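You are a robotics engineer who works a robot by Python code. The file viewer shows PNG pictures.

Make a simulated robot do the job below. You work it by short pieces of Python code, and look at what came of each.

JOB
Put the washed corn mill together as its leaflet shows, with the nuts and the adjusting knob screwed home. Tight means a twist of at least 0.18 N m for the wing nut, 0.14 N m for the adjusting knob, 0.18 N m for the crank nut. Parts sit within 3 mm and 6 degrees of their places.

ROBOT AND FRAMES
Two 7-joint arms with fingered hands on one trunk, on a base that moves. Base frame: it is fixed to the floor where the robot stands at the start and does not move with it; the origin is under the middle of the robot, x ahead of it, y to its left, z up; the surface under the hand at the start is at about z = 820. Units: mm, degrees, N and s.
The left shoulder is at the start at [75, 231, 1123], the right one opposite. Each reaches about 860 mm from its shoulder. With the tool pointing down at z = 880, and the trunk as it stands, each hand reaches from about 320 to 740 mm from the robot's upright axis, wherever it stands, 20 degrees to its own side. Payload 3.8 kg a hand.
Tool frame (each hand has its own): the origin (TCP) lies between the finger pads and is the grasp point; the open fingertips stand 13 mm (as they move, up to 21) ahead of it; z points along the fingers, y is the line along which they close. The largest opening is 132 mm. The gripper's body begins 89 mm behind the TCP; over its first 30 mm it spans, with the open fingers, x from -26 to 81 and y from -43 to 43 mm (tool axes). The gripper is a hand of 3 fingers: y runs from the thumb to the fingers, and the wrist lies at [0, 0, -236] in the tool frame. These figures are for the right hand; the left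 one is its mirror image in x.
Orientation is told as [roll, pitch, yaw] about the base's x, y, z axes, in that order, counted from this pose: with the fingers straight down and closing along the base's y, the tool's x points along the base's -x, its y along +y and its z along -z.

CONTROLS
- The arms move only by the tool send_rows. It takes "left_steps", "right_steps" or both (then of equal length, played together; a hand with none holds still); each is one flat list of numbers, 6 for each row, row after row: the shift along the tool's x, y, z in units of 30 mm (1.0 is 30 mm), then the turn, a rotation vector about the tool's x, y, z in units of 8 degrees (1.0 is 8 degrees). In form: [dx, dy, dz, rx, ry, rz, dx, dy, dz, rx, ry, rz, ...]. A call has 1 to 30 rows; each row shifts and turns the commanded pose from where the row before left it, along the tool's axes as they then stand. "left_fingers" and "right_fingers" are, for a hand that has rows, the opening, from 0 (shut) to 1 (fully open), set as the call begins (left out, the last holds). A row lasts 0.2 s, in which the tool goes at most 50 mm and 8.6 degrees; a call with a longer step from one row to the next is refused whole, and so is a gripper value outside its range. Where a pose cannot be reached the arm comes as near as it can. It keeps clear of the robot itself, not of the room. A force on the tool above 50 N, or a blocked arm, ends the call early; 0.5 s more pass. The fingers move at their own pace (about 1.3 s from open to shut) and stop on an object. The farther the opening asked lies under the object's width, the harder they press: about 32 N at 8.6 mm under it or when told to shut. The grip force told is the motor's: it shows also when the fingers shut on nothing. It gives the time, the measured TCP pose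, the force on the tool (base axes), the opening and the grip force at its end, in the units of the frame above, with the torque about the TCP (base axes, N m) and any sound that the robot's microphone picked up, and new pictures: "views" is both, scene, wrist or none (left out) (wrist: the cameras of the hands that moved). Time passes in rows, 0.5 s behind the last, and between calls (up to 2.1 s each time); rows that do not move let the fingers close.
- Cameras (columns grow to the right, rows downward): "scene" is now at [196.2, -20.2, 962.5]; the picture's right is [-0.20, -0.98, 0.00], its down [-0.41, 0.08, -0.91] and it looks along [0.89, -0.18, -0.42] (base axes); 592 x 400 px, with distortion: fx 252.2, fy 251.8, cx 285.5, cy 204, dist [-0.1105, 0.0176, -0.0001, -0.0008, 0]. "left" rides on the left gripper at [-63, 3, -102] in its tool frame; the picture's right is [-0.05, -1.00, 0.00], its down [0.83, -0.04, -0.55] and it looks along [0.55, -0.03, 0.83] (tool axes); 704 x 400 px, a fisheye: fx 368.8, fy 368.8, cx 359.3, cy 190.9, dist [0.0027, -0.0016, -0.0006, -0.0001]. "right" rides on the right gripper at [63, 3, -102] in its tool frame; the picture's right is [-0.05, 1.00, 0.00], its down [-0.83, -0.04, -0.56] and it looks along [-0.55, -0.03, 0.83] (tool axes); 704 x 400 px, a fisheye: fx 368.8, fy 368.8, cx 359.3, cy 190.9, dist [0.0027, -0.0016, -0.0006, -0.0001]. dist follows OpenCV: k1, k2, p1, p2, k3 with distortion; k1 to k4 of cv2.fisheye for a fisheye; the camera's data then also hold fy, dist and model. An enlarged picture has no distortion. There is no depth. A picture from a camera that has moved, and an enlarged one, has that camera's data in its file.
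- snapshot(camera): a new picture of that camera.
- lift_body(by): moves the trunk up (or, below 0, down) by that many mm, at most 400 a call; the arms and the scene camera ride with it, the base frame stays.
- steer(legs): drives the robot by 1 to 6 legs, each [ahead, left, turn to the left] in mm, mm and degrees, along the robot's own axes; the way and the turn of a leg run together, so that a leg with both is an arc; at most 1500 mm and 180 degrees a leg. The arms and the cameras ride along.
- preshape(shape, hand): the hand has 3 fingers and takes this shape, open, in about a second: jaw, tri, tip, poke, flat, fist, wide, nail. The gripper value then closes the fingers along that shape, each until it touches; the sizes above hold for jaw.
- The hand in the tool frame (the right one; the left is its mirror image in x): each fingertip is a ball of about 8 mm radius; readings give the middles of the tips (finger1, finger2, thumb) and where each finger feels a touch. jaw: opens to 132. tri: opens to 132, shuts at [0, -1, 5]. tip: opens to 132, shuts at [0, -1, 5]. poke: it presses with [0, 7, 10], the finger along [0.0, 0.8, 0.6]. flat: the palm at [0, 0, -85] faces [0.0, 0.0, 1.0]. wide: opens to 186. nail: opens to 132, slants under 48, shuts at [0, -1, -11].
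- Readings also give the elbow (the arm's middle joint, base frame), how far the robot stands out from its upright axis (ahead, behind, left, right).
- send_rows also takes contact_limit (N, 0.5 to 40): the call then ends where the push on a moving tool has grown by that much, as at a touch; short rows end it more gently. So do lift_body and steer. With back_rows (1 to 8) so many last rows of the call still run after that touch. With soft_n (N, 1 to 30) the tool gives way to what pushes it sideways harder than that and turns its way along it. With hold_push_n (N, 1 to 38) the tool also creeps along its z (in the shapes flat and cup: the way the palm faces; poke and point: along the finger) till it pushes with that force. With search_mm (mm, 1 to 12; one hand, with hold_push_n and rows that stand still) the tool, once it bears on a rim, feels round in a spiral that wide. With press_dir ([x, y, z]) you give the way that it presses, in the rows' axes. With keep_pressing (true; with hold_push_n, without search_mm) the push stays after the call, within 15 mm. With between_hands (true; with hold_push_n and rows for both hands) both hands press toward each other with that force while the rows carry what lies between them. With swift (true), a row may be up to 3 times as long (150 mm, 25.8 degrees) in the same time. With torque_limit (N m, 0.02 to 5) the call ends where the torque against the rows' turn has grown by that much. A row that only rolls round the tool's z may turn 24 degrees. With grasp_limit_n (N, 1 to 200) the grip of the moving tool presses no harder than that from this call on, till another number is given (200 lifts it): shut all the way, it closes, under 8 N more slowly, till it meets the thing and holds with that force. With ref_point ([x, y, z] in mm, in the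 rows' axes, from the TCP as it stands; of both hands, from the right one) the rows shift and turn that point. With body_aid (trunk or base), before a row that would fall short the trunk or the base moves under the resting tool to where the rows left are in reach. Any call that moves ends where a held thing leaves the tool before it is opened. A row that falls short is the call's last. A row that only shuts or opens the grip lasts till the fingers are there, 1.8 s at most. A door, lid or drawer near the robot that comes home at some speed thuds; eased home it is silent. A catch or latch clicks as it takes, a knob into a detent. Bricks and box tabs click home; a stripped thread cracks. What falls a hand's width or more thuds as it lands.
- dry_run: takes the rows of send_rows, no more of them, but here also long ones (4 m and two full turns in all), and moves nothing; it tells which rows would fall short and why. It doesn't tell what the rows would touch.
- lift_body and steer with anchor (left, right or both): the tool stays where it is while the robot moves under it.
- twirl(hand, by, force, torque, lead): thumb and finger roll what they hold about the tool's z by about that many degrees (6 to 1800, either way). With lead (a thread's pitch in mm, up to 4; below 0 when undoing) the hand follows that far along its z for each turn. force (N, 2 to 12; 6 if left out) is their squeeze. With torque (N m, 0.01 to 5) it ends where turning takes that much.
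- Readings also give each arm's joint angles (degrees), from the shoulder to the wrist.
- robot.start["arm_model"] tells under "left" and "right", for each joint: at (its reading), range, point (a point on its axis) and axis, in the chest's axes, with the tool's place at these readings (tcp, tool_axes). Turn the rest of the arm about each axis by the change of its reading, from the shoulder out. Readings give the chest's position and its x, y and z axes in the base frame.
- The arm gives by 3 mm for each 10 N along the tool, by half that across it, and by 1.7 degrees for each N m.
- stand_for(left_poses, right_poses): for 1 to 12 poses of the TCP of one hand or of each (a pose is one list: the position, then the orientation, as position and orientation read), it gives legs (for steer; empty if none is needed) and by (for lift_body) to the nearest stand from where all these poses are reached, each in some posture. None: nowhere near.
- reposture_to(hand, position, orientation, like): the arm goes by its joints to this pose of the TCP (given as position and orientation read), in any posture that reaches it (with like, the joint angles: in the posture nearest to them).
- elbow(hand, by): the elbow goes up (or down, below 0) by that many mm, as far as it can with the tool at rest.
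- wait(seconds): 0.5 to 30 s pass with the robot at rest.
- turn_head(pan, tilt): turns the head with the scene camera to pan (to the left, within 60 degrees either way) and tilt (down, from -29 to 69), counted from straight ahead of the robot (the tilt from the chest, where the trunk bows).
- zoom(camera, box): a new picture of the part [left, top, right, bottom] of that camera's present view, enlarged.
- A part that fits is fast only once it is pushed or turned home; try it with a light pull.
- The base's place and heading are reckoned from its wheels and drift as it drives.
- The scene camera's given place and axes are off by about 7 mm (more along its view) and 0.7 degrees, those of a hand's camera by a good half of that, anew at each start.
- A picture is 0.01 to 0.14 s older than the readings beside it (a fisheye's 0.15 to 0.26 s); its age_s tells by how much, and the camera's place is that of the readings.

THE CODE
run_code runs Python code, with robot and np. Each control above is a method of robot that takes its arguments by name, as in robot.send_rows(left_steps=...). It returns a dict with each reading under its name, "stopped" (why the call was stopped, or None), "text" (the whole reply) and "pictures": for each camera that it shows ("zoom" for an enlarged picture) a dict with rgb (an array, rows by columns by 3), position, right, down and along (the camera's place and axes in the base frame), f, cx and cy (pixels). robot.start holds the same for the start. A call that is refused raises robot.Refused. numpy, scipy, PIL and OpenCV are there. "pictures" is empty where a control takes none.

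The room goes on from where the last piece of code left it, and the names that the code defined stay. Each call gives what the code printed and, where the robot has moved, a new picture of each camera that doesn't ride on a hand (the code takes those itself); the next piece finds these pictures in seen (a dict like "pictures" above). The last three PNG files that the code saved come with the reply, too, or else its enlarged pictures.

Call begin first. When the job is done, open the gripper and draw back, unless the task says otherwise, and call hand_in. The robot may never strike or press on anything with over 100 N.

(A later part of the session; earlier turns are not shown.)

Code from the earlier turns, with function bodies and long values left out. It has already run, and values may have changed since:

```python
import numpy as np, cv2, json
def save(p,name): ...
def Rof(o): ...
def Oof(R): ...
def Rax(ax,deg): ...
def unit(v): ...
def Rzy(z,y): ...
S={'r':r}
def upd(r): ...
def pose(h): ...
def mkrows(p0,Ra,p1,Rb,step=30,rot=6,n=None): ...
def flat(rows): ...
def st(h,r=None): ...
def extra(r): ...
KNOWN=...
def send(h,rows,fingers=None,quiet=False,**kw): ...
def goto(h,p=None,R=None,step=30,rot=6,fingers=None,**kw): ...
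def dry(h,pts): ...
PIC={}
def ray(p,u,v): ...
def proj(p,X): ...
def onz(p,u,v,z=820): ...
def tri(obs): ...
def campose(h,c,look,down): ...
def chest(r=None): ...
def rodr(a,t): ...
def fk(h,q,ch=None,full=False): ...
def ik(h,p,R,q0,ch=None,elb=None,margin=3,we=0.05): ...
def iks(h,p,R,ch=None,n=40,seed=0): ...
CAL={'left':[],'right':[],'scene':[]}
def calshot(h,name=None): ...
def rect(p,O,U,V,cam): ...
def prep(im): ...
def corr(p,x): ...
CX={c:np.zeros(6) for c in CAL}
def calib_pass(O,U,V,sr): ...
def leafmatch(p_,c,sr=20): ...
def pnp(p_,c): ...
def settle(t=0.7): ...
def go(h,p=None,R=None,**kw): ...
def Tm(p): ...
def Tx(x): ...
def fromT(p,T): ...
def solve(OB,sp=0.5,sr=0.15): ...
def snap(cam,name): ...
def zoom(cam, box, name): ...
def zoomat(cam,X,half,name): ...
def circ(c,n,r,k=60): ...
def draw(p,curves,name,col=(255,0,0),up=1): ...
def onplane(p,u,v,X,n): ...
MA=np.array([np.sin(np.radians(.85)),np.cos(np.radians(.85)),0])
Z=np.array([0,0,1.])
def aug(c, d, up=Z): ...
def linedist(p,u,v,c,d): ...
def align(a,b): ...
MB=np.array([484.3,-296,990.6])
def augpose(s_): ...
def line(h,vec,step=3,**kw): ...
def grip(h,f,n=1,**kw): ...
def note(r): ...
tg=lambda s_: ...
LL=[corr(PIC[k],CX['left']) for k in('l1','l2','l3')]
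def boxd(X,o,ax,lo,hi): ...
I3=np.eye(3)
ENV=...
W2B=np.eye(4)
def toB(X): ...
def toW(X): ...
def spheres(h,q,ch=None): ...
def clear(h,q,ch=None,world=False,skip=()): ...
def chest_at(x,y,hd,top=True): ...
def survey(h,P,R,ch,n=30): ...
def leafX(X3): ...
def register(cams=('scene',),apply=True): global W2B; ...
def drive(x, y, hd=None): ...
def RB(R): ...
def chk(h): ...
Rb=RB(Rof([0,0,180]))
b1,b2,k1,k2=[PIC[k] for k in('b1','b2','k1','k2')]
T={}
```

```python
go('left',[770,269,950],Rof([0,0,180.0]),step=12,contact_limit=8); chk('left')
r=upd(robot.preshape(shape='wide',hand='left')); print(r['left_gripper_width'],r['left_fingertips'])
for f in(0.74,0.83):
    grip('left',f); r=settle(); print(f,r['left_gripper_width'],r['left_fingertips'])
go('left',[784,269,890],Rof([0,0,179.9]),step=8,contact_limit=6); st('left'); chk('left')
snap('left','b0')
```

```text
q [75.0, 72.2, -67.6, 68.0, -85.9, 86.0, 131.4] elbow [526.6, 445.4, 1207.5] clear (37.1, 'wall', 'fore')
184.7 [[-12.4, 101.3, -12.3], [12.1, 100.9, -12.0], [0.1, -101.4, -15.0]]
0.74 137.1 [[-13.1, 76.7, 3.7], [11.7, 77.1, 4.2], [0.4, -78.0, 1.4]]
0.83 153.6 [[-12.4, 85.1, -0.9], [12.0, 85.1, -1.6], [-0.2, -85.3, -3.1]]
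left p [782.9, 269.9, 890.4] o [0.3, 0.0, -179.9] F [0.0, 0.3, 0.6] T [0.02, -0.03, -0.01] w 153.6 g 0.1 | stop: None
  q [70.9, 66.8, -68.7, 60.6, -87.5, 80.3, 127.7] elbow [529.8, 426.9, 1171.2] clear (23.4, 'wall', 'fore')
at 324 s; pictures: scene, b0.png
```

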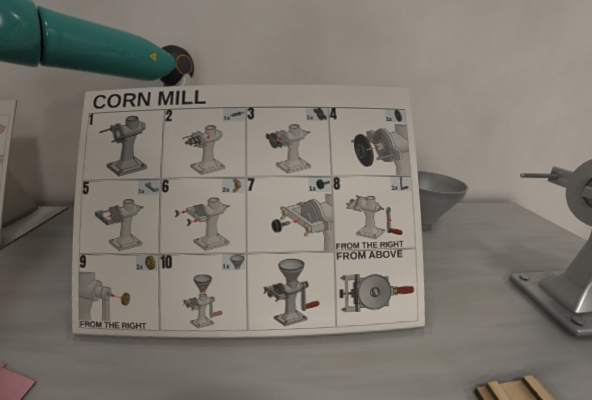

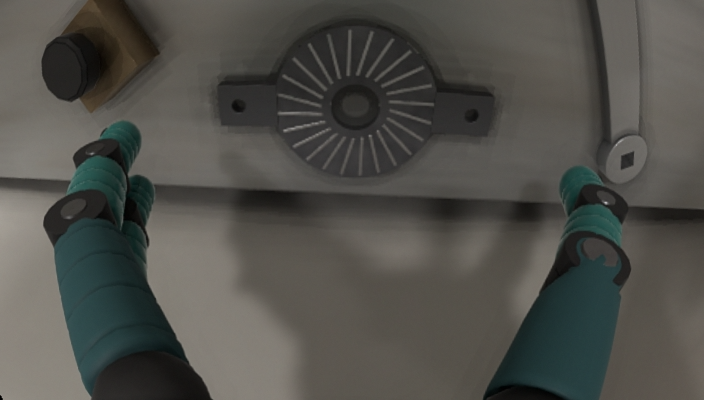

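```python
r=upd(robot.elbow(hand='left',by=50)); note(r); settle(); chk('left')
grip('left',0.79); settle(); print(S['r']['left_gripper_width'],S['r']['left_fingertips'])
Rg=Rax([1,0,0],-0.85)@Rof([0,0,179.9])
go('left',[784,269,850],Rg,step=8,contact_limit=5); st('left'); chk('left')
go('left',[784,269,838],Rg,step=4,contact_limit=5); st('left'); chk('left')
snap('left','b0')
```

```text
q [87.2, 67.7, -101.4, 60.5, -67.7, 68.4, 124.5] elbow [536.7, 408.3, 1220.4] clear (23.0, 'wall', 'fore')
146.8 [[-12.5, 81.5, 1.5], [11.6, 82.4, 1.3], [-0.4, -81.7, -0.9]]
left p [784.3, 268.9, 849.5] o [0.7, 0.4, -180.0] F [0.3, -0.3, 0.0] T [0.02, 0.0, 0.02] w 146.8 g 0.0 | stop: None
  q [82.9, 65.2, -101.1, 58.1, -67.5, 64.3, 123.9] elbow [538.4, 402.5, 1200.4] clear (23.9, 'wall', 'fore')
left p [783.8, 268.1, 837.1] o [0.7, -0.3, -179.8] F [-1.0, 0.5, 0.1] T [0.02, 0.02, 0.01] w 146.8 g 0.0 | stop: None
  q [81.6, 63.9, -100.8, 56.0, -66.9, 64.1, 122.9] elbow [540.7, 395.9, 1190.4] clear (21.4, 'wall', 'fore')
at 333 s; pictures: scene, b0.png
```

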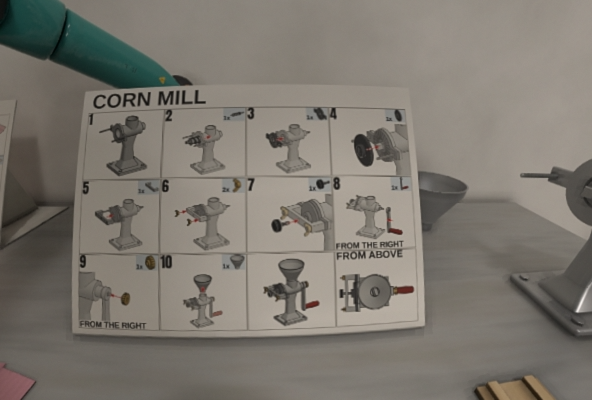

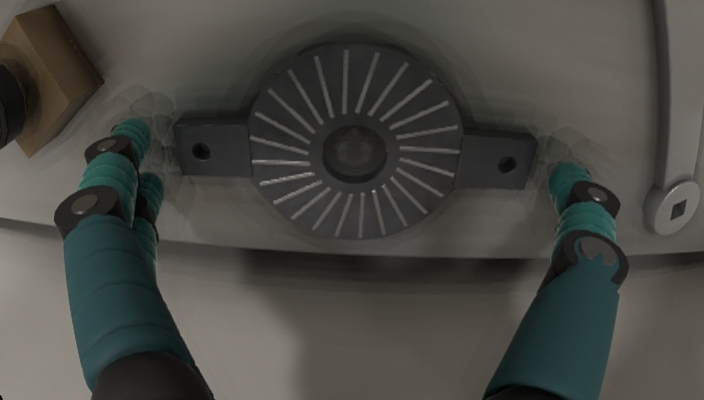

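```python
r=line('left',[0,0.7,-14],step=1,contact_limit=3); r=settle(); st('left'); note(r); print(r['left_fingertips'])
r=grip('left',0.0,n=3,grasp_limit_n=25,hold_push_n=4); r=settle(); st('left'); note(r); print(r['left_fingertips'])
snap('left','b0'); zoom('left',[90,90,230,230],'z1'); zoom('left',[480,100,620,240],'z2')
```

```text
>> stopped in row 14 (left hand): the force on the tool changed by as much as was asked; the commanded pose now lies on the row's line, as far along as the tool got
left p [783.6, 270.7, 830.7] o [0.6, -0.3, -179.8] F [-0.8, -0.3, 1.3] T [0.0, 0.0, 0.0] w 144.1 g 0.1 | stop: stopped in row 14 (left hand): the force on the tool changed by as much as was asked; the commanded pose now lies on the row's line, as far along as the tool got
left p [785.1, 270.2, 831.7] o [0.7, -0.3, -179.8] F [0.3, 0.2, 0.8] T [0.02, 0.01, -0.02] w 144.1 g 0.3 | stop: None
[[-12.5, 81.5, 1.5], [11.6, 82.4, 1.3], [-0.5, -82.5, -0.3]]
   >> left_touch: [[-8.2, 78.6, 10.6], [10.7, 48.6, 10.7], [-0.3, -57.4, 6.3]]
left p [784.5, 269.3, 835.1] o [1.2, -0.2, -179.8] F [1.9, 1.2, 2.2] T [-0.27, 0.05, 0.05] w 115.8 g 25.0 | stop: None
   >> left_touch: [[-9.0, 79.7, 9.4], [10.0, 47.7, 9.1], [-0.4, -56.7, 6.5]]
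[[-11.9, 75.6, 3.8], [11.6, 53.8, 8.1], [-0.7, -62.0, 6.1]]
at 339 s; pictures: scene, b0.png, z1.png, z2.png
```

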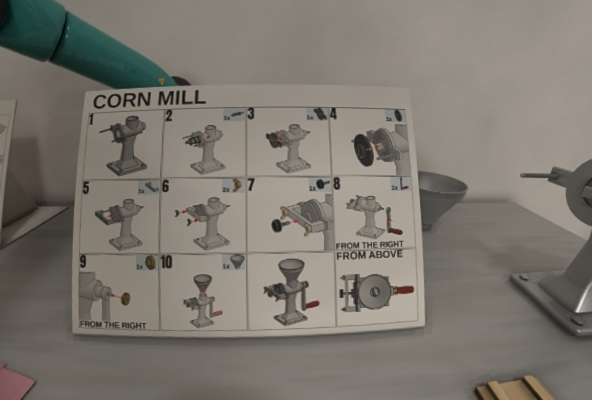

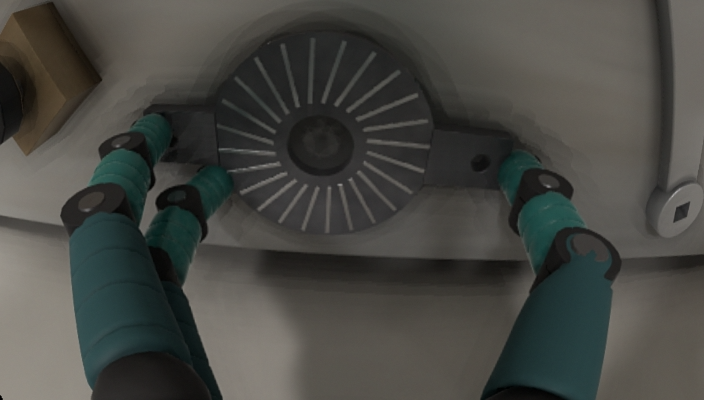

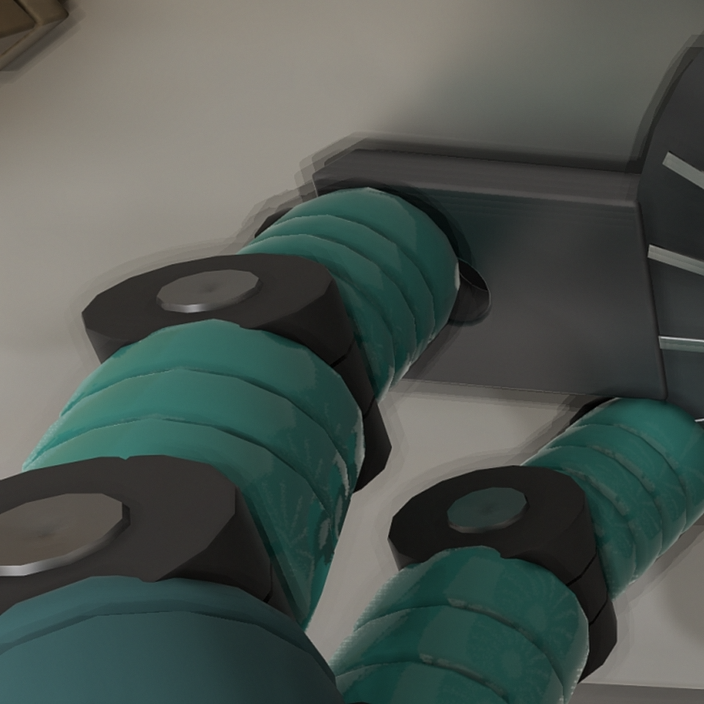

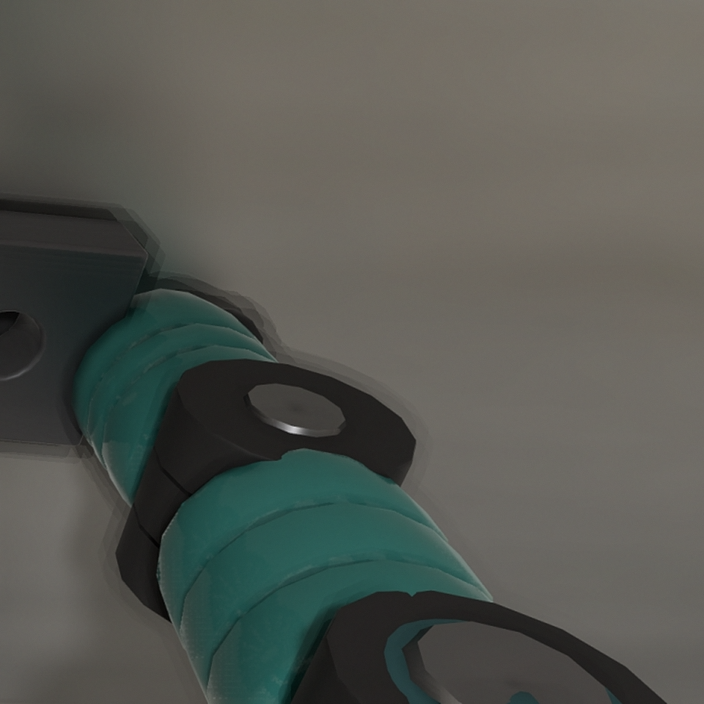

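```python
r=line('left',[-22,20,0],step=3,contact_limit=10); r=settle(); 
if not r['stopped']: r=line('left',[-22,5,0],step=3,contact_limit=10); r=settle()
st('left'); chk('left'); snap('left','b0')
```

```text
>> left_touch: [[-8.3, 80.7, 9.7], [10.0, 48.5, 9.3], [0.1, -56.5, 7.4]]
left p [762.6, 289.6, 836.2] o [1.1, -0.1, -179.8] F [1.0, -1.0, 3.6] T [-0.23, 0.03, 0.03] w 115.8 g 24.6 | stop: None
   >> left_touch: [[-7.6, 79.8, 10.3], [10.9, 49.4, 8.7], [-0.5, -57.5, 7.3]]
left p [741.6, 294.5, 835.1] o [1.1, -0.1, -179.7] F [1.7, -0.4, 1.9] T [-0.21, 0.05, 0.09] w 115.8 g 24.9 | stop: None
left p [741.6, 294.5, 835.1] o [1.1, -0.2, -179.7] F [2.1, -1.6, 3.7] T [-0.19, 0.06, 0.09] w 115.8 g 25.0 | stop: None
  q [81.8, 73.8, -102.5, 73.5, -71.1, 59.1, 130.2] elbow [527.6, 448.6, 1216.7] clear (29.6, 'leaf', 'fore')
at 345 s; pictures: scene, b0.png
```

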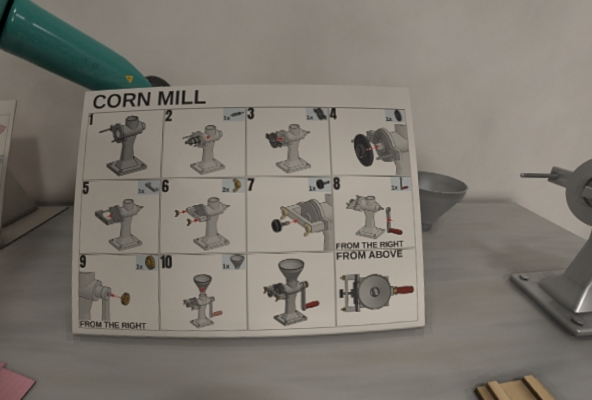

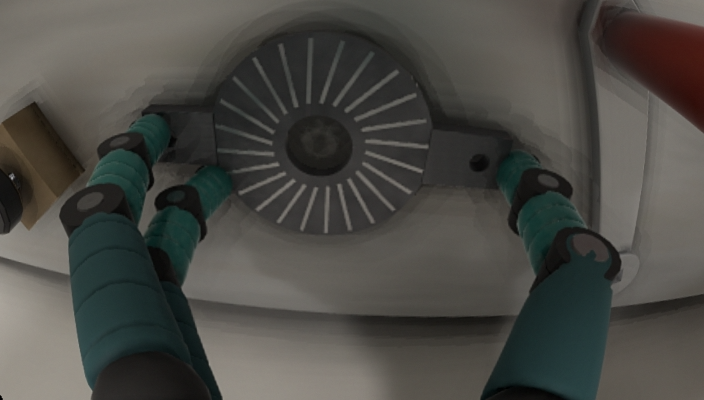

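```python
grip('left',0.8); settle(); st('left')
line('left',[0,0,25],step=5); settle()
go('left',[750,280,950],Rof([0,0,180]),step=10,contact_limit=8); chk('left')
upd(robot.preshape(shape='jaw',hand='left')); grip('left',0.76); settle()
zoomat('left',[738,280,828],125,'b1')
```

```text
left p [739.5, 295.6, 834.6] o [0.7, -0.2, -179.9] F [-0.6, 0.2, 0.5] T [-0.01, -0.01, 0.02] w 148.8 g 0.0 | stop: None
left p [739.3, 294.8, 860.0] o [0.7, -0.2, -179.9] F [-0.2, -0.2, -0.1] T [-0.01, 0.03, 0.01] w 148.8 g 0.1 | stop: None
  q [92.9, 77.6, -99.3, 75.0, -71.0, 73.5, 131.6] elbow [519.4, 452.7, 1261.3] clear (47.8, 'leaf', 'cam')
at 359 s; pictures: scene, b1.png
```

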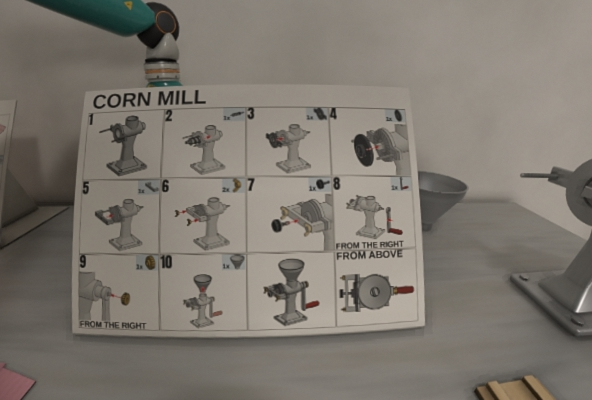

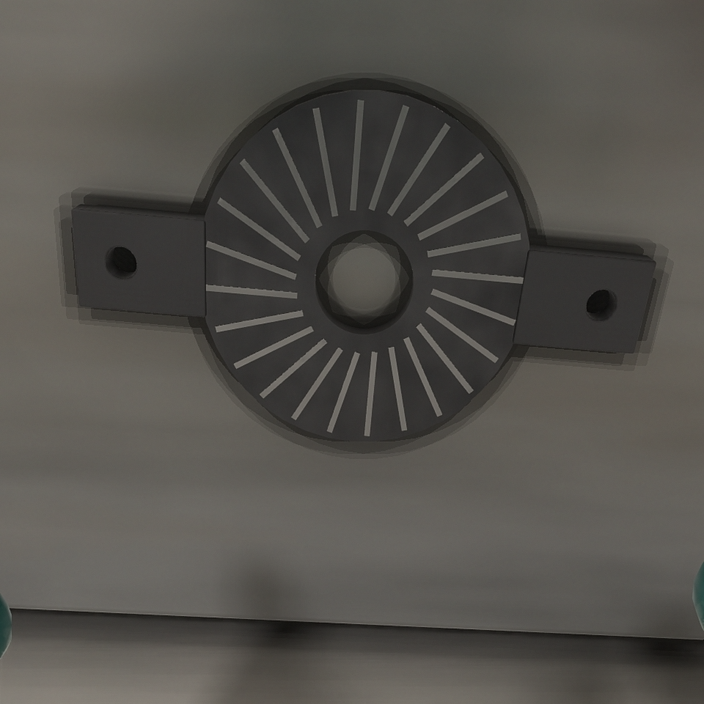

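```python
b1=PIC['b1']; hL=onz(b1,121,263,828.6);hR=onz(b1,601,305.5,828.6); cc=onz(b1,364,282,828.6); print(hL,hR,cc,np.linalg.norm(hL-hR))
ang=np.degrees(np.arctan2(*(hR-hL)[[1,0]])); print(ang, onz(b1,364,89,828.6),onz(b1,366,441,828.6))
bc=(hL+hR)/2
Rg=Rof([0,0,ang])@Rax([1,0,0],0)
print(Rg)
print(survey('left',toW([bc[0],bc[1],835]),Rg,(toW(chest()[0]),W2B[:3,:3].T@chest()[1]))[:2])
r=dry('left',[([bc[0],bc[1],950],Rg),([bc[0],bc[1],835],Rg)])
go('left',[750,280,960],Rof([0,0,135]),step=10,rot=5,contact_limit=8)
go('left',[bc[0],bc[1],940],Rg,step=10,rot=5,contact_limit=8); chk('left'); st('left'); print(S['r']['left_fingertips'])
snap('left','b0')
```

```text
[735.36 224.79 828.6 ] [739.15 340.33 828.6 ] [736.68 282.53 828.6 ] 115.60167887802817
88.11781667849601 [697.11 280.39 828.6 ] [776.57 285.2  828.6 ]
[[-0.03 -1.    0.  ]
 [-1.    0.03  0.  ]
 [ 0.    0.   -1.  ]]
[((36.0, 'leaf', 'fore'), 17, [97, 68, -129, 74, 124, -49, -144], [537.0, 399.0, 1255.0]), ((29.7, 'leaf', 'fore'), 30, [90, 71, -117, 75, -65, 54, 39], [535.0, 418.0, 1236.0])]
every row is in reach
left fingertips at the last pose, as now bent (base frame): [[681.0, 296.0, 831.0], [680.0, 272.0, 831.0], [797.0, 280.0, 832.0]]
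  q [88.1, 79.8, -93.3, 79.6, -75.4, 73.7, 42.9] elbow [511.6, 465.3, 1250.4] clear (68.4, 'wall', 'fore')
left p [739.0, 283.1, 937.1] o [-0.4, -0.2, 88.0] F [1.0, -0.4, -0.8] T [-0.01, -0.03, 0.04] w 98.7 g 0.1 | stop: None
[[-12.5, 58.2, 4.4], [11.3, 57.7, 5.0], [-0.4, -58.8, 3.2]]
at 365 s; pictures: scene, b0.png
```

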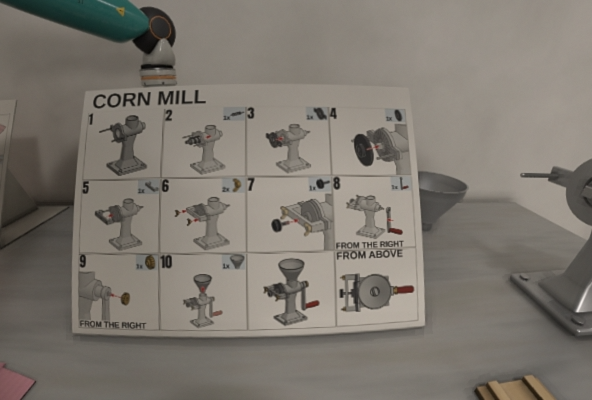

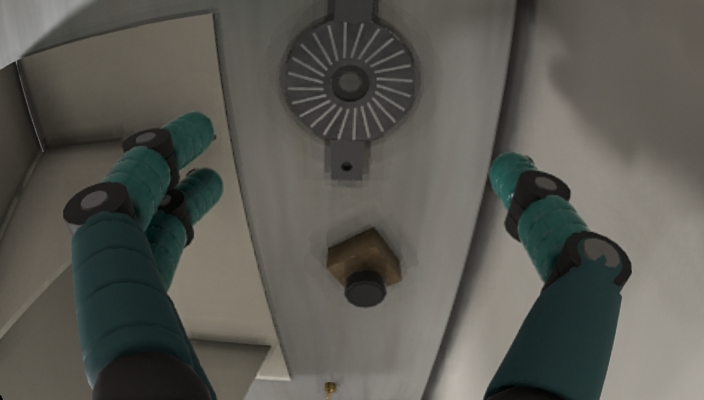

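```python
Rg=Rof([0,0,ang])@Rax([1,0,0],-0.7)
grip('left',0.71); settle()
go('left',[bc[0],bc[1],880],Rg,step=8,contact_limit=5); chk('left')
go('left',[bc[0],bc[1],842],Rg,step=5,contact_limit=5); st('left'); chk('left')
r=line('left',[0,0,-14],step=1,contact_limit=3); r=settle(); st('left'); note(r); print(r['left_fingertips'])
r=grip('left',0.0,n=3,grasp_limit_n=25,hold_push_n=4); r=settle(); st('left'); note(r); print(r['left_fingertips'])
snap('left','b0'); zoom('left',[180,90,320,230],'z1'); zoom('left',[400,100,540,240],'z2')
```

```text
q [83.5, 76.4, -95.9, 77.2, -74.6, 67.1, 41.8] elbow [522.7, 457.0, 1228.2] clear (51.8, 'leaf', 'fore')
left p [735.6, 282.6, 840.5] o [0.9, -0.2, 88.1] F [0.4, 0.8, 0.0] T [-0.03, 0.0, 0.0] w 89.5 g 0.1 | stop: None
  q [79.8, 73.3, -96.4, 75.0, -75.7, 63.3, 41.9] elbow [529.2, 444.5, 1207.2] clear (25.0, 'leaf', 'fore')
   >> stopped in row 11 (left hand): the force on the tool changed by as much as was asked; the commanded pose now lies on the row's line, as far along as the tool got
left p [734.2, 281.5, 835.2] o [0.6, -0.1, 88.2] F [-0.3, -0.4, -1.1] T [0.02, -0.01, 0.01] w 89.6 g 0.1 | stop: stopped in row 11 (left hand): the force on the tool changed by as much as was asked; the commanded pose now lies on the row's line, as far along as the tool got
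left p [735.5, 282.0, 835.1] o [0.7, -0.1, 88.1] F [0.8, 0.3, 0.1] T [0.01, -0.01, 0.0] w 89.6 g 0.0 | stop: None
[[-11.5, 55.1, 4.6], [12.2, 54.7, 5.0], [-0.4, -56.1, 4.7]]
   >> left_touch: [[-10.3, 36.9, 9.9], [10.3, 36.7, 9.0], [-0.2, -40.4, 8.0]]
left p [735.3, 282.0, 835.0] o [0.7, -0.1, 88.1] F [-0.6, 0.2, 4.2] T [-0.01, 0.02, 0.01] w 70.8 g 5.1 | stop: None
   >> left_touch: [[-10.2, 36.3, 9.0], [9.7, 37.2, 9.2], [-0.7, -40.4, 7.4]]
[[-12.2, 40.6, 4.9], [11.4, 41.3, 4.9], [0.0, -46.2, 4.6]]
at 379 s; pictures: scene, b0.png, z1.png, z2.png
```

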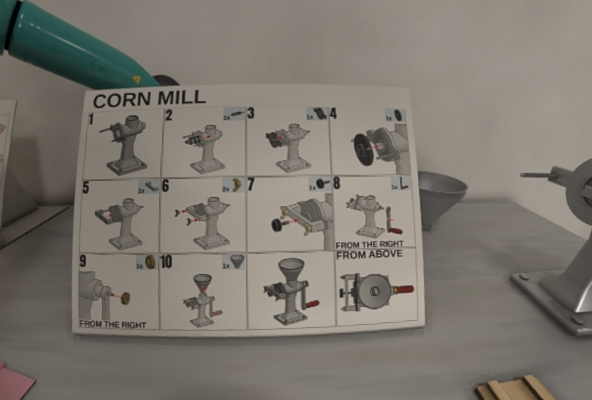

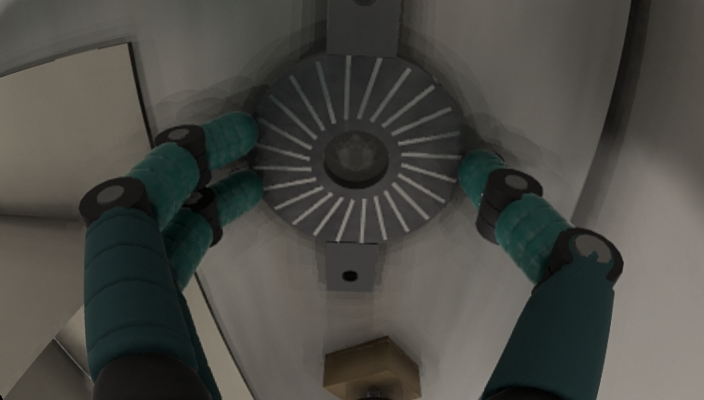

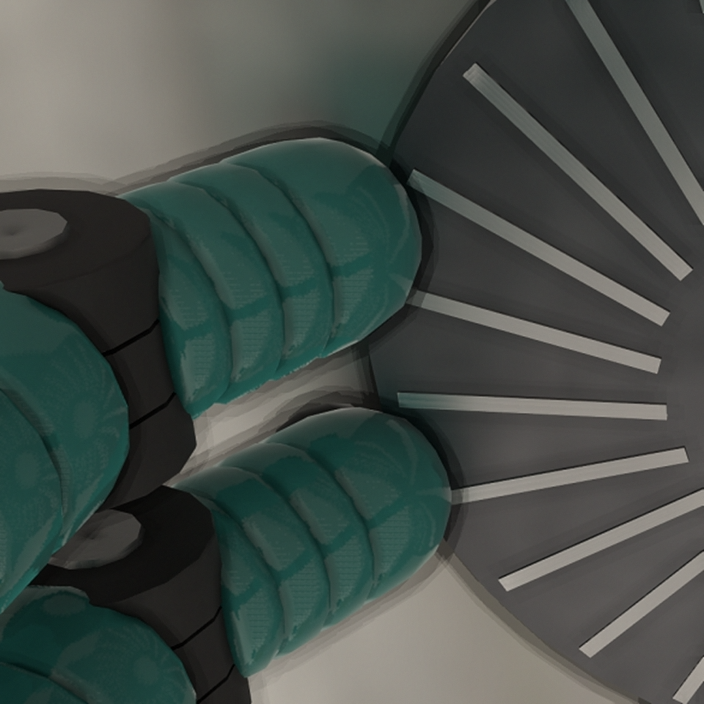

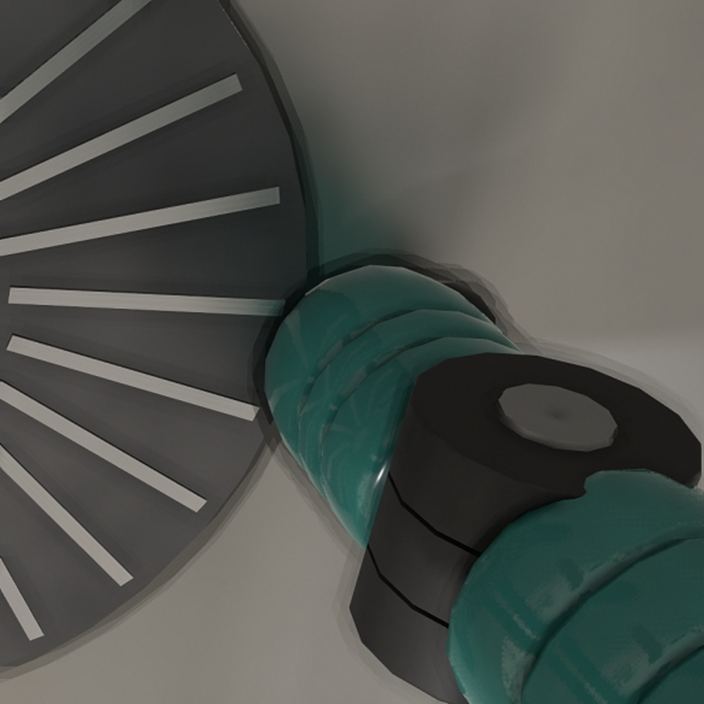

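```python
r=settle(1); st('left'); print(r['text'])
P,R=pose('left')
for nm in('z1','z2'):
    p_=PIC[nm]; cs=[]
    for t in r['left_fingertips']:
        X=P+R@np.array(t); cs+= [circ(X,X-p_['position'],8),X[None]]
    for t in r['left_touch']: cs.append(circ(P+R@np.array(t),Z,0.7))
    draw(p_,cs,'o'+nm)
b0=PIC['b0']; print(onz(b0,356,158,828.6), onz(PIC['z1'],420,210,828.6),onz(PIC['z2'],310,200,828.6))
```

```text
left p [735.4, 282.0, 835.0] o [0.7, -0.1, 88.1] F [-0.8, -0.1, 4.3] T [0.04, 0.04, 0.0] w 70.7 g 4.7 | stop: None
clock: 380.4
left_position: [735.4, 282.0, 835.0]
left_orientation: [0.7, -0.1, 88.1]
left_force: [-0.8, -0.1, 4.3]
left_mean force: [-0.75, 0.51, 4.23]
left_ft_torque: [0.04, 0.04, 0.0]
left_gripper_width: 70.7
left_grip_force: 4.7
left_shape: jaw
left_fingertips: [[-12.2, 40.6, 4.9], [11.4, 41.3, 4.9], [0.0, -46.2, 4.6]]
left_touch: [[-9.5, 36.4, 9.2], [10.7, 36.4, 8.7], [0.3, -39.7, 8.2]]
left_joint angles: [79.1, 72.8, -96.3, 74.4, -75.8, 62.9, 41.8]
left_elbow: [525.0, 442.6, 1206.8]
right_position: [260.2, -271.8, 1098.7]
right_orientation: [-1.0, -9.7, 80.2]
right_force: [-0.2, -0.1, 0.5]
right_mean force: [-0.21, 0.13, 0.02]
right_ft_torque: [0.0, -0.01, -0.03]
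right_gripper_width: 131.6
right_grip_force: 0.1
right_shape: jaw
right_fingertips: [[12.6, 74.1, 5.3], [-12.1, 74.3, 5.5], [-0.1, -75.2, 3.9]]
right_joint angles: [82.0, 88.5, -51.7, 119.3, 116.9, -93.9, -145.2]
right_elbow: [-29.0, -401.1, 1267.1]
trunk travel left (down, up): [-482.0, -1.0]
robot x, y, heading: [88.5, 131.5, -29.3]
stands out: [561.0, 280.0, 562.0, 591.0]
chest position: [72.4, 139.3, 1185.0]
chest axes: [[0.8653, -0.4875, -0.1165], [0.4909, 0.8712, 0.0002], [0.1014, -0.0574, 0.9932]]
head pan, tilt: [27.9, 25.0]
[736.17 282.67 828.6 ] [702.71 294.82 828.6 ] [774.23 292.99 828.6 ]
at 380 s; pictures: scene, oz1.png, oz2.png
```

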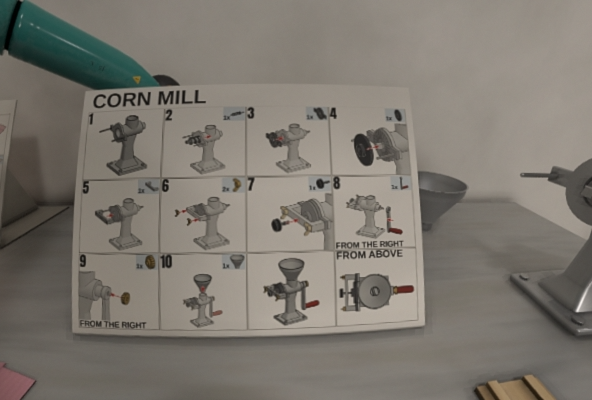

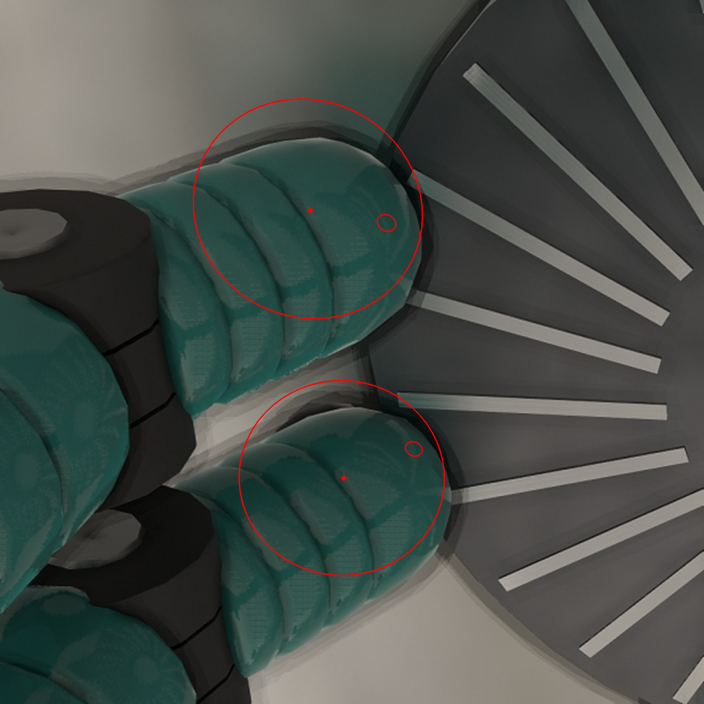

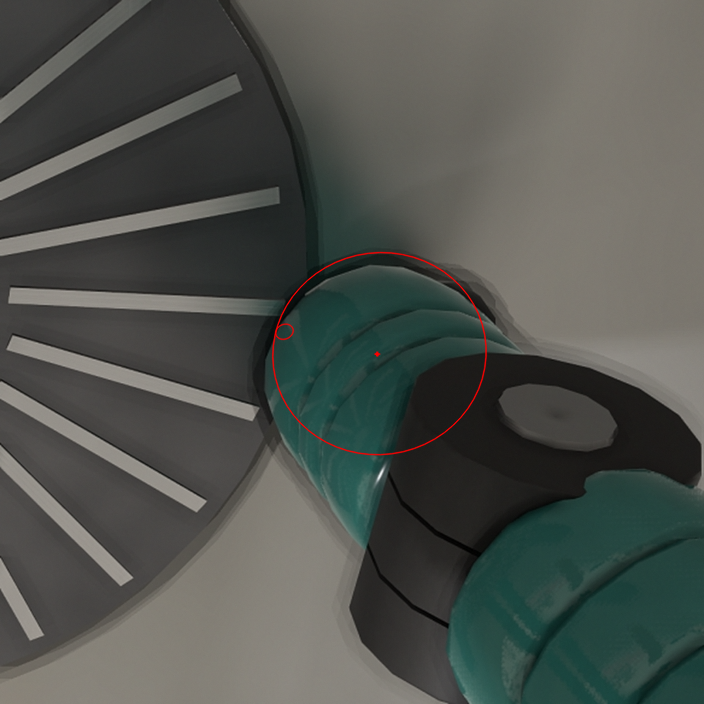

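```python
grip('left',0.68); r=settle(); st('left'); print(r['left_fingertips'])
for f in(3,6,10):
    r=upd(robot.send_rows(left_steps=[0.]*6*10,hold_push_n=f)); st('left'); print(r['left_mean force'],r['left_fingertips'],r.get('left_touch'))
    note(r)
```

```text
left p [738.0, 281.1, 843.6] o [0.7, -0.1, 88.1] F [-0.2, 0.0, 0.3] T [0.0, 0.05, 0.01] w 89.1 g 0.1 | stop: None
[[-12.2, 53.3, 5.4], [11.3, 53.4, 5.5], [0.5, -53.8, 5.2]]
left p [736.3, 281.0, 834.1] o [0.7, -0.1, 88.2] F [0.8, 1.2, 4.8] T [-0.04, 0.02, 0.0] w 89.9 g 0.0 | stop: None
[-0.03, 0.2, 1.11] [[-12.2, 53.3, 5.4], [11.3, 53.4, 5.5], [0.5, -55.2, 4.3]] [[-11.3, 55.9, 14.0], [12.9, 56.0, 14.3], [1.4, -59.9, 12.8]]
   >> left_touch: [[-11.3, 55.9, 14.0], [12.9, 56.0, 14.3], [1.4, -59.9, 12.8]]
left p [736.8, 280.8, 834.3] o [0.5, 0.0, 88.3] F [0.9, 1.1, 5.3] T [-0.02, -0.19, 0.05] w 89.7 g 0.1 | stop: None
[-0.27, 0.79, 6.04] [[-12.2, 53.3, 5.4], [11.3, 53.4, 5.5], [0.0, -54.2, 3.6]] [[-10.2, 56.1, 14.5], [11.2, 55.3, 13.7], [-0.7, -58.2, 13.1]]
   >> left_touch: [[-10.2, 56.1, 14.5], [11.2, 55.3, 13.7], [-0.7, -58.2, 13.1]]
left p [736.8, 280.7, 834.1] o [0.5, 0.0, 88.3] F [-0.1, 1.0, 10.7] T [0.01, -0.23, 0.01] w 89.8 g 0.1 | stop: None
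[-0.35, 1.5, 9.7] [[-12.2, 53.3, 5.4], [11.3, 53.4, 5.5], [0.0, -54.2, 3.6]] [[-10.7, 56.0, 13.8], [12.0, 56.7, 13.5], [-0.3, -59.5, 13.4]]
   >> left_touch: [[-10.7, 56.0, 13.8], [12.0, 56.7, 13.5], [-0.3, -59.5, 13.4]]
at 391 s; pictures: scene
```

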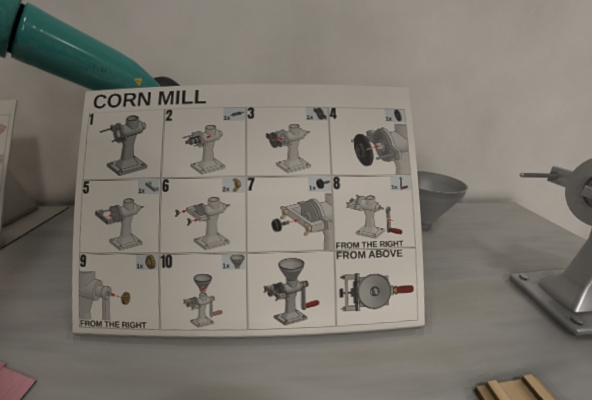

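```python
r=grip('left',0.0,n=5,grasp_limit_n=20,hold_push_n=14); st('left'); print(r['left_fingertips']); r=settle(); st('left'); note(r); print(r['left_fingertips'])
snap('left','b0'); zoom('left',[180,90,320,230],'z1'); zoom('left',[400,100,540,240],'z2')
```

```text
>> left_touch: [[-10.5, 46.9, 12.9], [10.9, 46.4, 14.4], [-1.3, -59.2, 11.1]]
left p [737.4, 281.5, 833.7] o [0.8, -0.1, 88.2] F [-3.8, 0.1, 15.4] T [-0.02, -0.03, 0.07] w 78.5 g 0.0 | stop: None
[[-12.1, 45.8, 4.3], [12.3, 45.1, 5.0], [0.2, -53.0, 3.5]]
left p [738.5, 278.6, 833.5] o [0.6, 0.1, 88.1] F [0.5, 1.0, 14.1] T [0.0, -0.01, -0.04] w 69.9 g 19.6 | stop: None
   >> left_touch: [[-11.5, 37.6, 8.9], [10.2, 37.3, 9.3], [-1.4, -43.3, 7.6]]
[[-11.7, 42.1, 5.3], [12.3, 40.7, 4.9], [0.2, -45.7, 4.2]]
at 393 s; pictures: scene, b0.png, z1.png, z2.png
```

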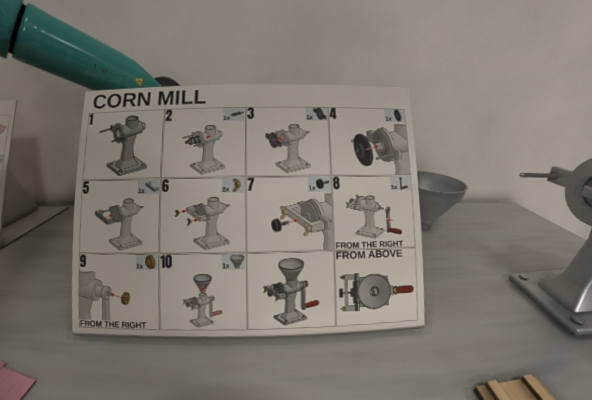

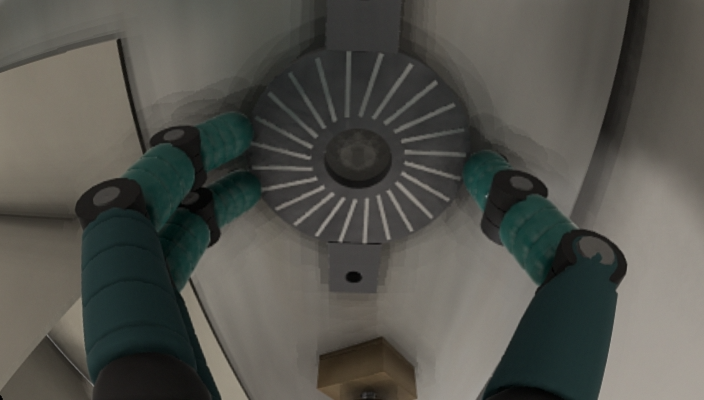

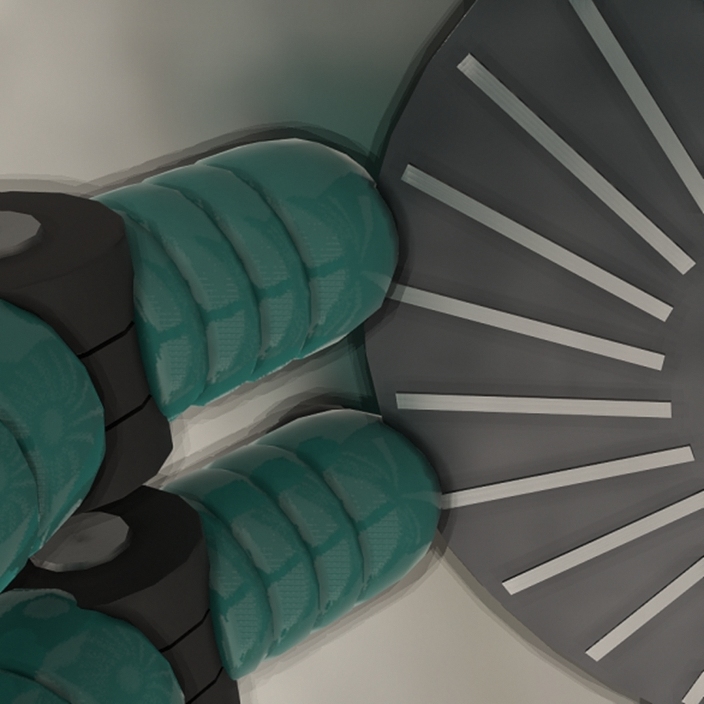

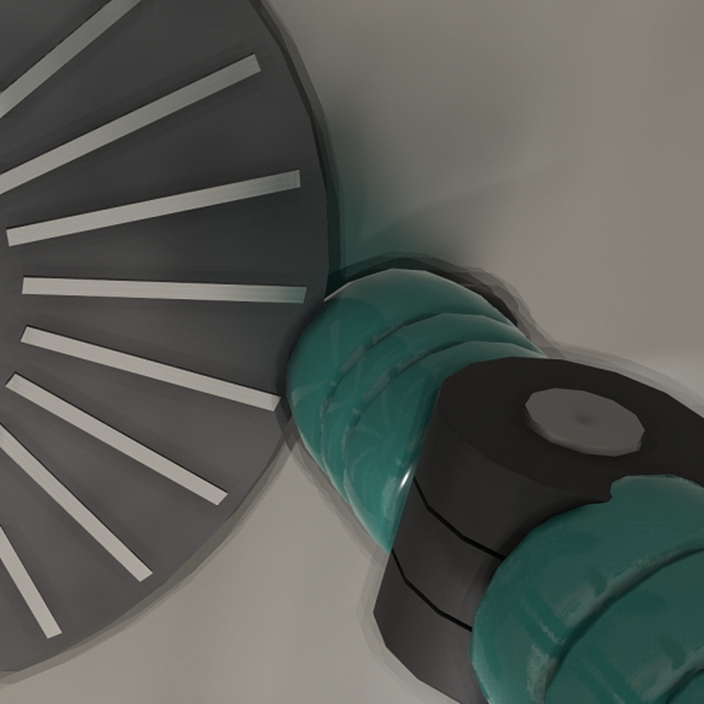

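```python
r=line('left',[0,0,12],step=1.5); 
for i in range(3):
    r=settle(2.5); print(r['left_position'],r['left_mean force'],r['left_gripper_width'],r['left_grip_force'],r.get('left_touch'),r['left_fingertips'])
snap('left','b0')
```

```text
>> left_touch: [[-7.1, 36.8, 13.6], [8.2, 34.7, 13.2], [-3.7, -40.9, 13.4]]
left p [736.7, 281.2, 838.2] o [0.6, 0.2, 88.1] F [-0.8, 0.6, 4.5] T [-0.01, -0.28, 0.0] w 56.5 g 19.7 | stop: None
[736.7, 281.1, 838.1] [-0.62, 1.45, 6.6] 56.5 20.1 [[-8.0, 36.6, 14.2], [7.9, 34.3, 13.5], [-3.2, -41.5, 13.6]] [[-11.5, 36.2, 4.2], [12.0, 34.7, 4.5], [0.6, -38.4, 3.3]]
[736.7, 281.1, 838.1] [-0.47, 1.0, 6.69] 56.5 19.9 [[-8.0, 36.8, 13.6], [7.7, 35.3, 14.0], [-3.1, -40.7, 13.4]] [[-11.5, 36.2, 4.2], [12.0, 34.7, 4.5], [0.6, -38.4, 3.3]]
[736.7, 281.1, 838.1] [-0.53, 1.41, 6.71] 56.5 19.4 [[-7.1, 37.0, 14.4], [7.9, 35.6, 12.6], [-2.5, -41.1, 12.2]] [[-11.5, 36.2, 4.2], [12.0, 34.7, 4.5], [0.6, -38.4, 3.3]]
at 403 s; pictures: scene, b0.png
```

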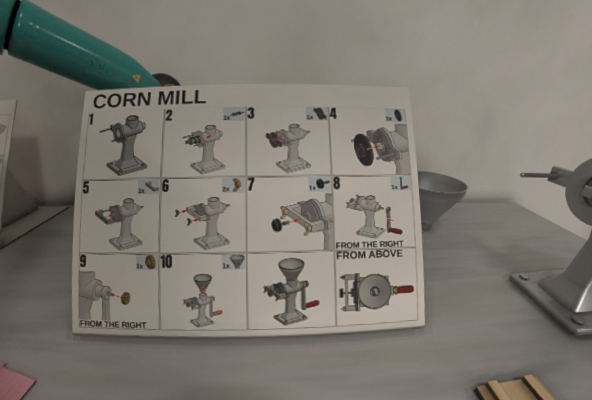

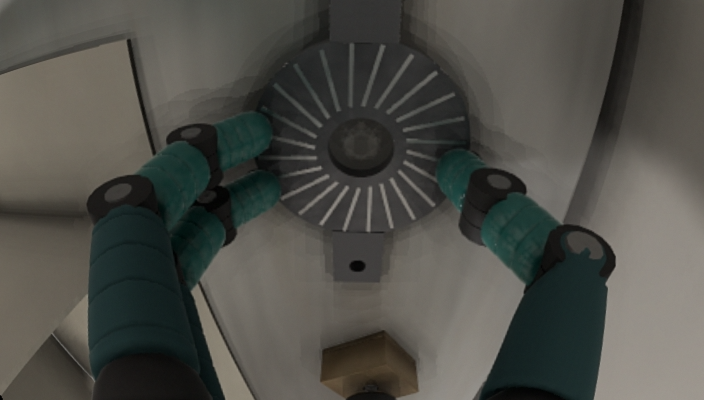

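```python
r=line('left',[0,0,12],step=1.5); 
for i in range(3):
    r=settle(2.5); print(r['left_position'],r['left_mean force'],r['left_gripper_width'],r['left_grip_force'],r.get('left_touch'),r['left_fingertips'])
snap('left','b0')
```

```text
>> left_touch: [[-7.3, 37.3, 14.0], [6.9, 35.1, 13.3], [-3.3, -41.4, 12.4]]
left p [736.4, 281.3, 848.7] o [0.9, 0.1, 88.0] F [0.5, -0.3, -1.9] T [-0.02, -0.01, 0.0] w 56.3 g 19.9 | stop: None
[736.4, 279.9, 847.3] [-0.02, 0.2, -2.51] 56.3 19.9 [[-6.6, 37.1, 14.0], [6.5, 34.7, 14.6], [-4.0, -41.9, 13.2]] [[-11.5, 36.2, 4.2], [12.7, 34.1, 5.3], [0.6, -38.4, 3.3]]
[736.3, 280.0, 847.2] [-0.12, 0.0, -2.71] 56.3 19.9 [[-7.8, 36.4, 13.7], [6.9, 35.2, 14.1], [-4.0, -42.1, 13.5]] [[-11.5, 36.2, 4.2], [12.7, 34.1, 5.3], [0.6, -38.4, 3.3]]
[736.3, 280.0, 847.2] [0.0, 0.22, -2.62] 56.3 19.7 [[-6.5, 36.8, 14.4], [6.8, 35.0, 14.3], [-4.2, -41.8, 12.7]] [[-11.5, 36.2, 4.2], [12.7, 34.1, 5.3], [0.6, -38.4, 3.3]]
at 412 s; pictures: scene, b0.png
```

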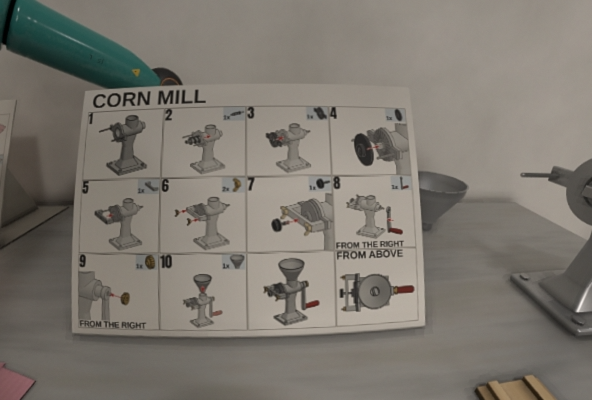

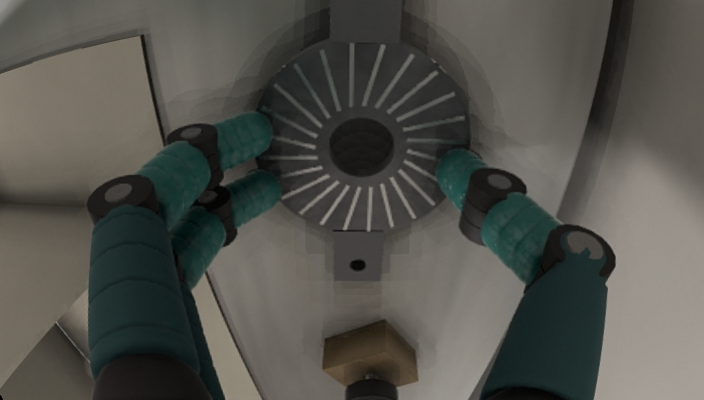

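```python
send('left',[[0,0,-0.3,0,0,0],[0,0,0.3,0,0,0],[0,0,-0.3,0,0,0],[0,0,0.3,0,0,0],[0.2,0,0,0,0,0],[-0.2,0,0,0,0,0]],quiet=True)
r=settle(2); print(r['left_position'],r['left_mean force'],r['left_gripper_width'],r['left_grip_force'],r.get('left_touch'))
chW=lambda:(toW(chest()[0]),W2B[:3,:3].T@chest()[1])
Rm=Rzy(-MA,[0,0,1]); print(Rm)
for s_ in(90,22):
    L=survey('left',MB+MA*s_,Rm,chW()); print(s_,len(L)); [print('  ',l) for l in L[:5]]
b=PIC['b0']; 
l3=LL[2]; print('leaf2 corners',onz(l3,171,104),onz(l3,150,104))
print('handle',tri([(LL[2],306,204),(corr(CAL['left'][6],CX['left']),228,86)]))
```

```text
[736.1, 279.7, 846.9] [-0.04, -0.03, -2.43] 56.3 20.1 [[-7.8, 37.0, 14.1], [6.6, 34.8, 14.3], [-3.1, -42.0, 12.7]]
[[ 1.    0.   -0.01]
 [-0.01  0.   -1.  ]
 [ 0.    1.   -0.  ]]
90 18
   ((-9.4, 'rib1', 'wrist'), 43, [51, 37, -60, 100, -35, -5, 91], [494.0, 329.0, 1008.0])
   ((-9.4, 'rib1', 'wrist'), 8, [24, -14, -1, 99, 59, -59, -60], [265.0, 202.0, 890.0])
   ((-9.4, 'rib1', 'wrist'), 3, [24, -20, 4, 99, 56, -64, -64], [248.0, 181.0, 898.0])
   ((-9.4, 'rib1', 'wrist'), 11, [95, 38, -119, 100, -66, -49, 160], [540.0, 234.0, 1204.0])
   ((-9.4, 'rib1', 'wrist'), 32, [29, 9, -22, 99, 69, -35, -45], [359.0, 282.0, 895.0])
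22 16
   ((-11.3, 'rib1', 'fore'), 3, [56, 26, -59, 87, 160, 3, -105], [483.0, 261.0, 1004.0])
   ((-11.3, 'rib1', 'fore'), 46, [60, 28, -65, 87, 117, 7, -57], [497.0, 259.0, 1025.0])
   ((-11.3, 'rib1', 'fore'), 52, [65, 30, -72, 87, 109, 12, -44], [509.0, 255.0, 1048.0])
   ((-11.3, 'rib1', 'fore'), 52, [64, 30, -71, 87, 110, 11, -46], [506.0, 256.0, 1043.0])
   ((-11.4, 'rib1', 'fore'), 14, [87, 31, -103, 87, -68, -35, 158], [529.0, 211.0, 1151.0])
leaf2 corners [829.03 610.8  820.  ] [830.52 650.37 820.  ]
handle (array([686.03, 377.86, 904.67]), [2.15, 2.15])
at 416 s; pictures: scene
```

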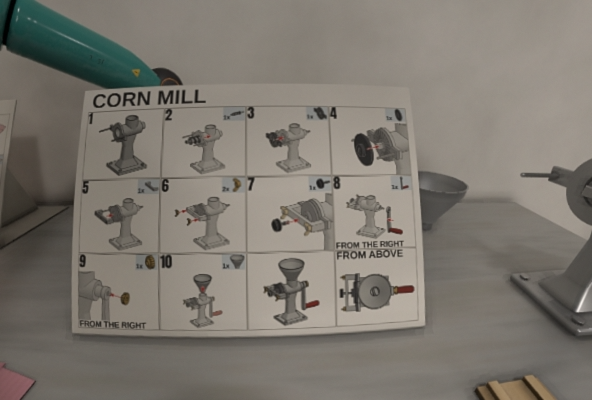

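```python
ENV['rib1']=(np.zeros(3),I3,[555,-40,820],[610,-15,960]);ENV['rib2']=(np.zeros(3),I3,[555,240,820],[610,265,960]); ENV['leaf2']=(np.zeros(3),I3,[610,600,820],[830,950,1030])
P,R=pose('left')
def held(h):
    r=S['r']; print('   held',r[h+'_position'],r.get(h+'_mean force'),r[h+'_gripper_width'],r[h+'_grip_force'],r.get(h+'_touch'))
def gq(h,p=None,R=None,**kw):
    r=goto(h,p,R,quiet=True,**kw)
    if r['stopped']: print('STOP',r['stopped']); st(h,r)
    else:
        for l in r['text'].split('\n'):
            if not any(l.split(':')[0]==x for x in KNOWN) and 'joints allow' not in l and '_touch' not in l and 'mean force' not in l: print('   >>',l)
    settle(); return r
pts=[([740,290,950],R),([720,440,950],R),([560,450,950],R),([400,450,930],R)]
r=dry('left',pts)
if 'every row' in r['text']:
    for p_,R_ in pts:
        r=gq('left',p_,R_,step=7); held('left'); chk('left')
        if r['stopped'] or S['r']['left_gripper_width']<50: break
snap('left','b0')
```

```text
left hand would fall short: row 11 (row 11: joint 1, 4 at its end (1 is at the shoulder); short by 15.0 mm and 0.0 degrees; the last pose is in reach with the trunk moved by -200.0 mm; with body_aid the robot looks for a place from which the rows are in reach)
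left fingertips at the last pose, as now bent (base frame): [[365.0, 463.0, 928.0], [366.0, 439.0, 928.0], [439.0, 449.0, 928.0]]
at 416 s; pictures: scene, b0.png
```

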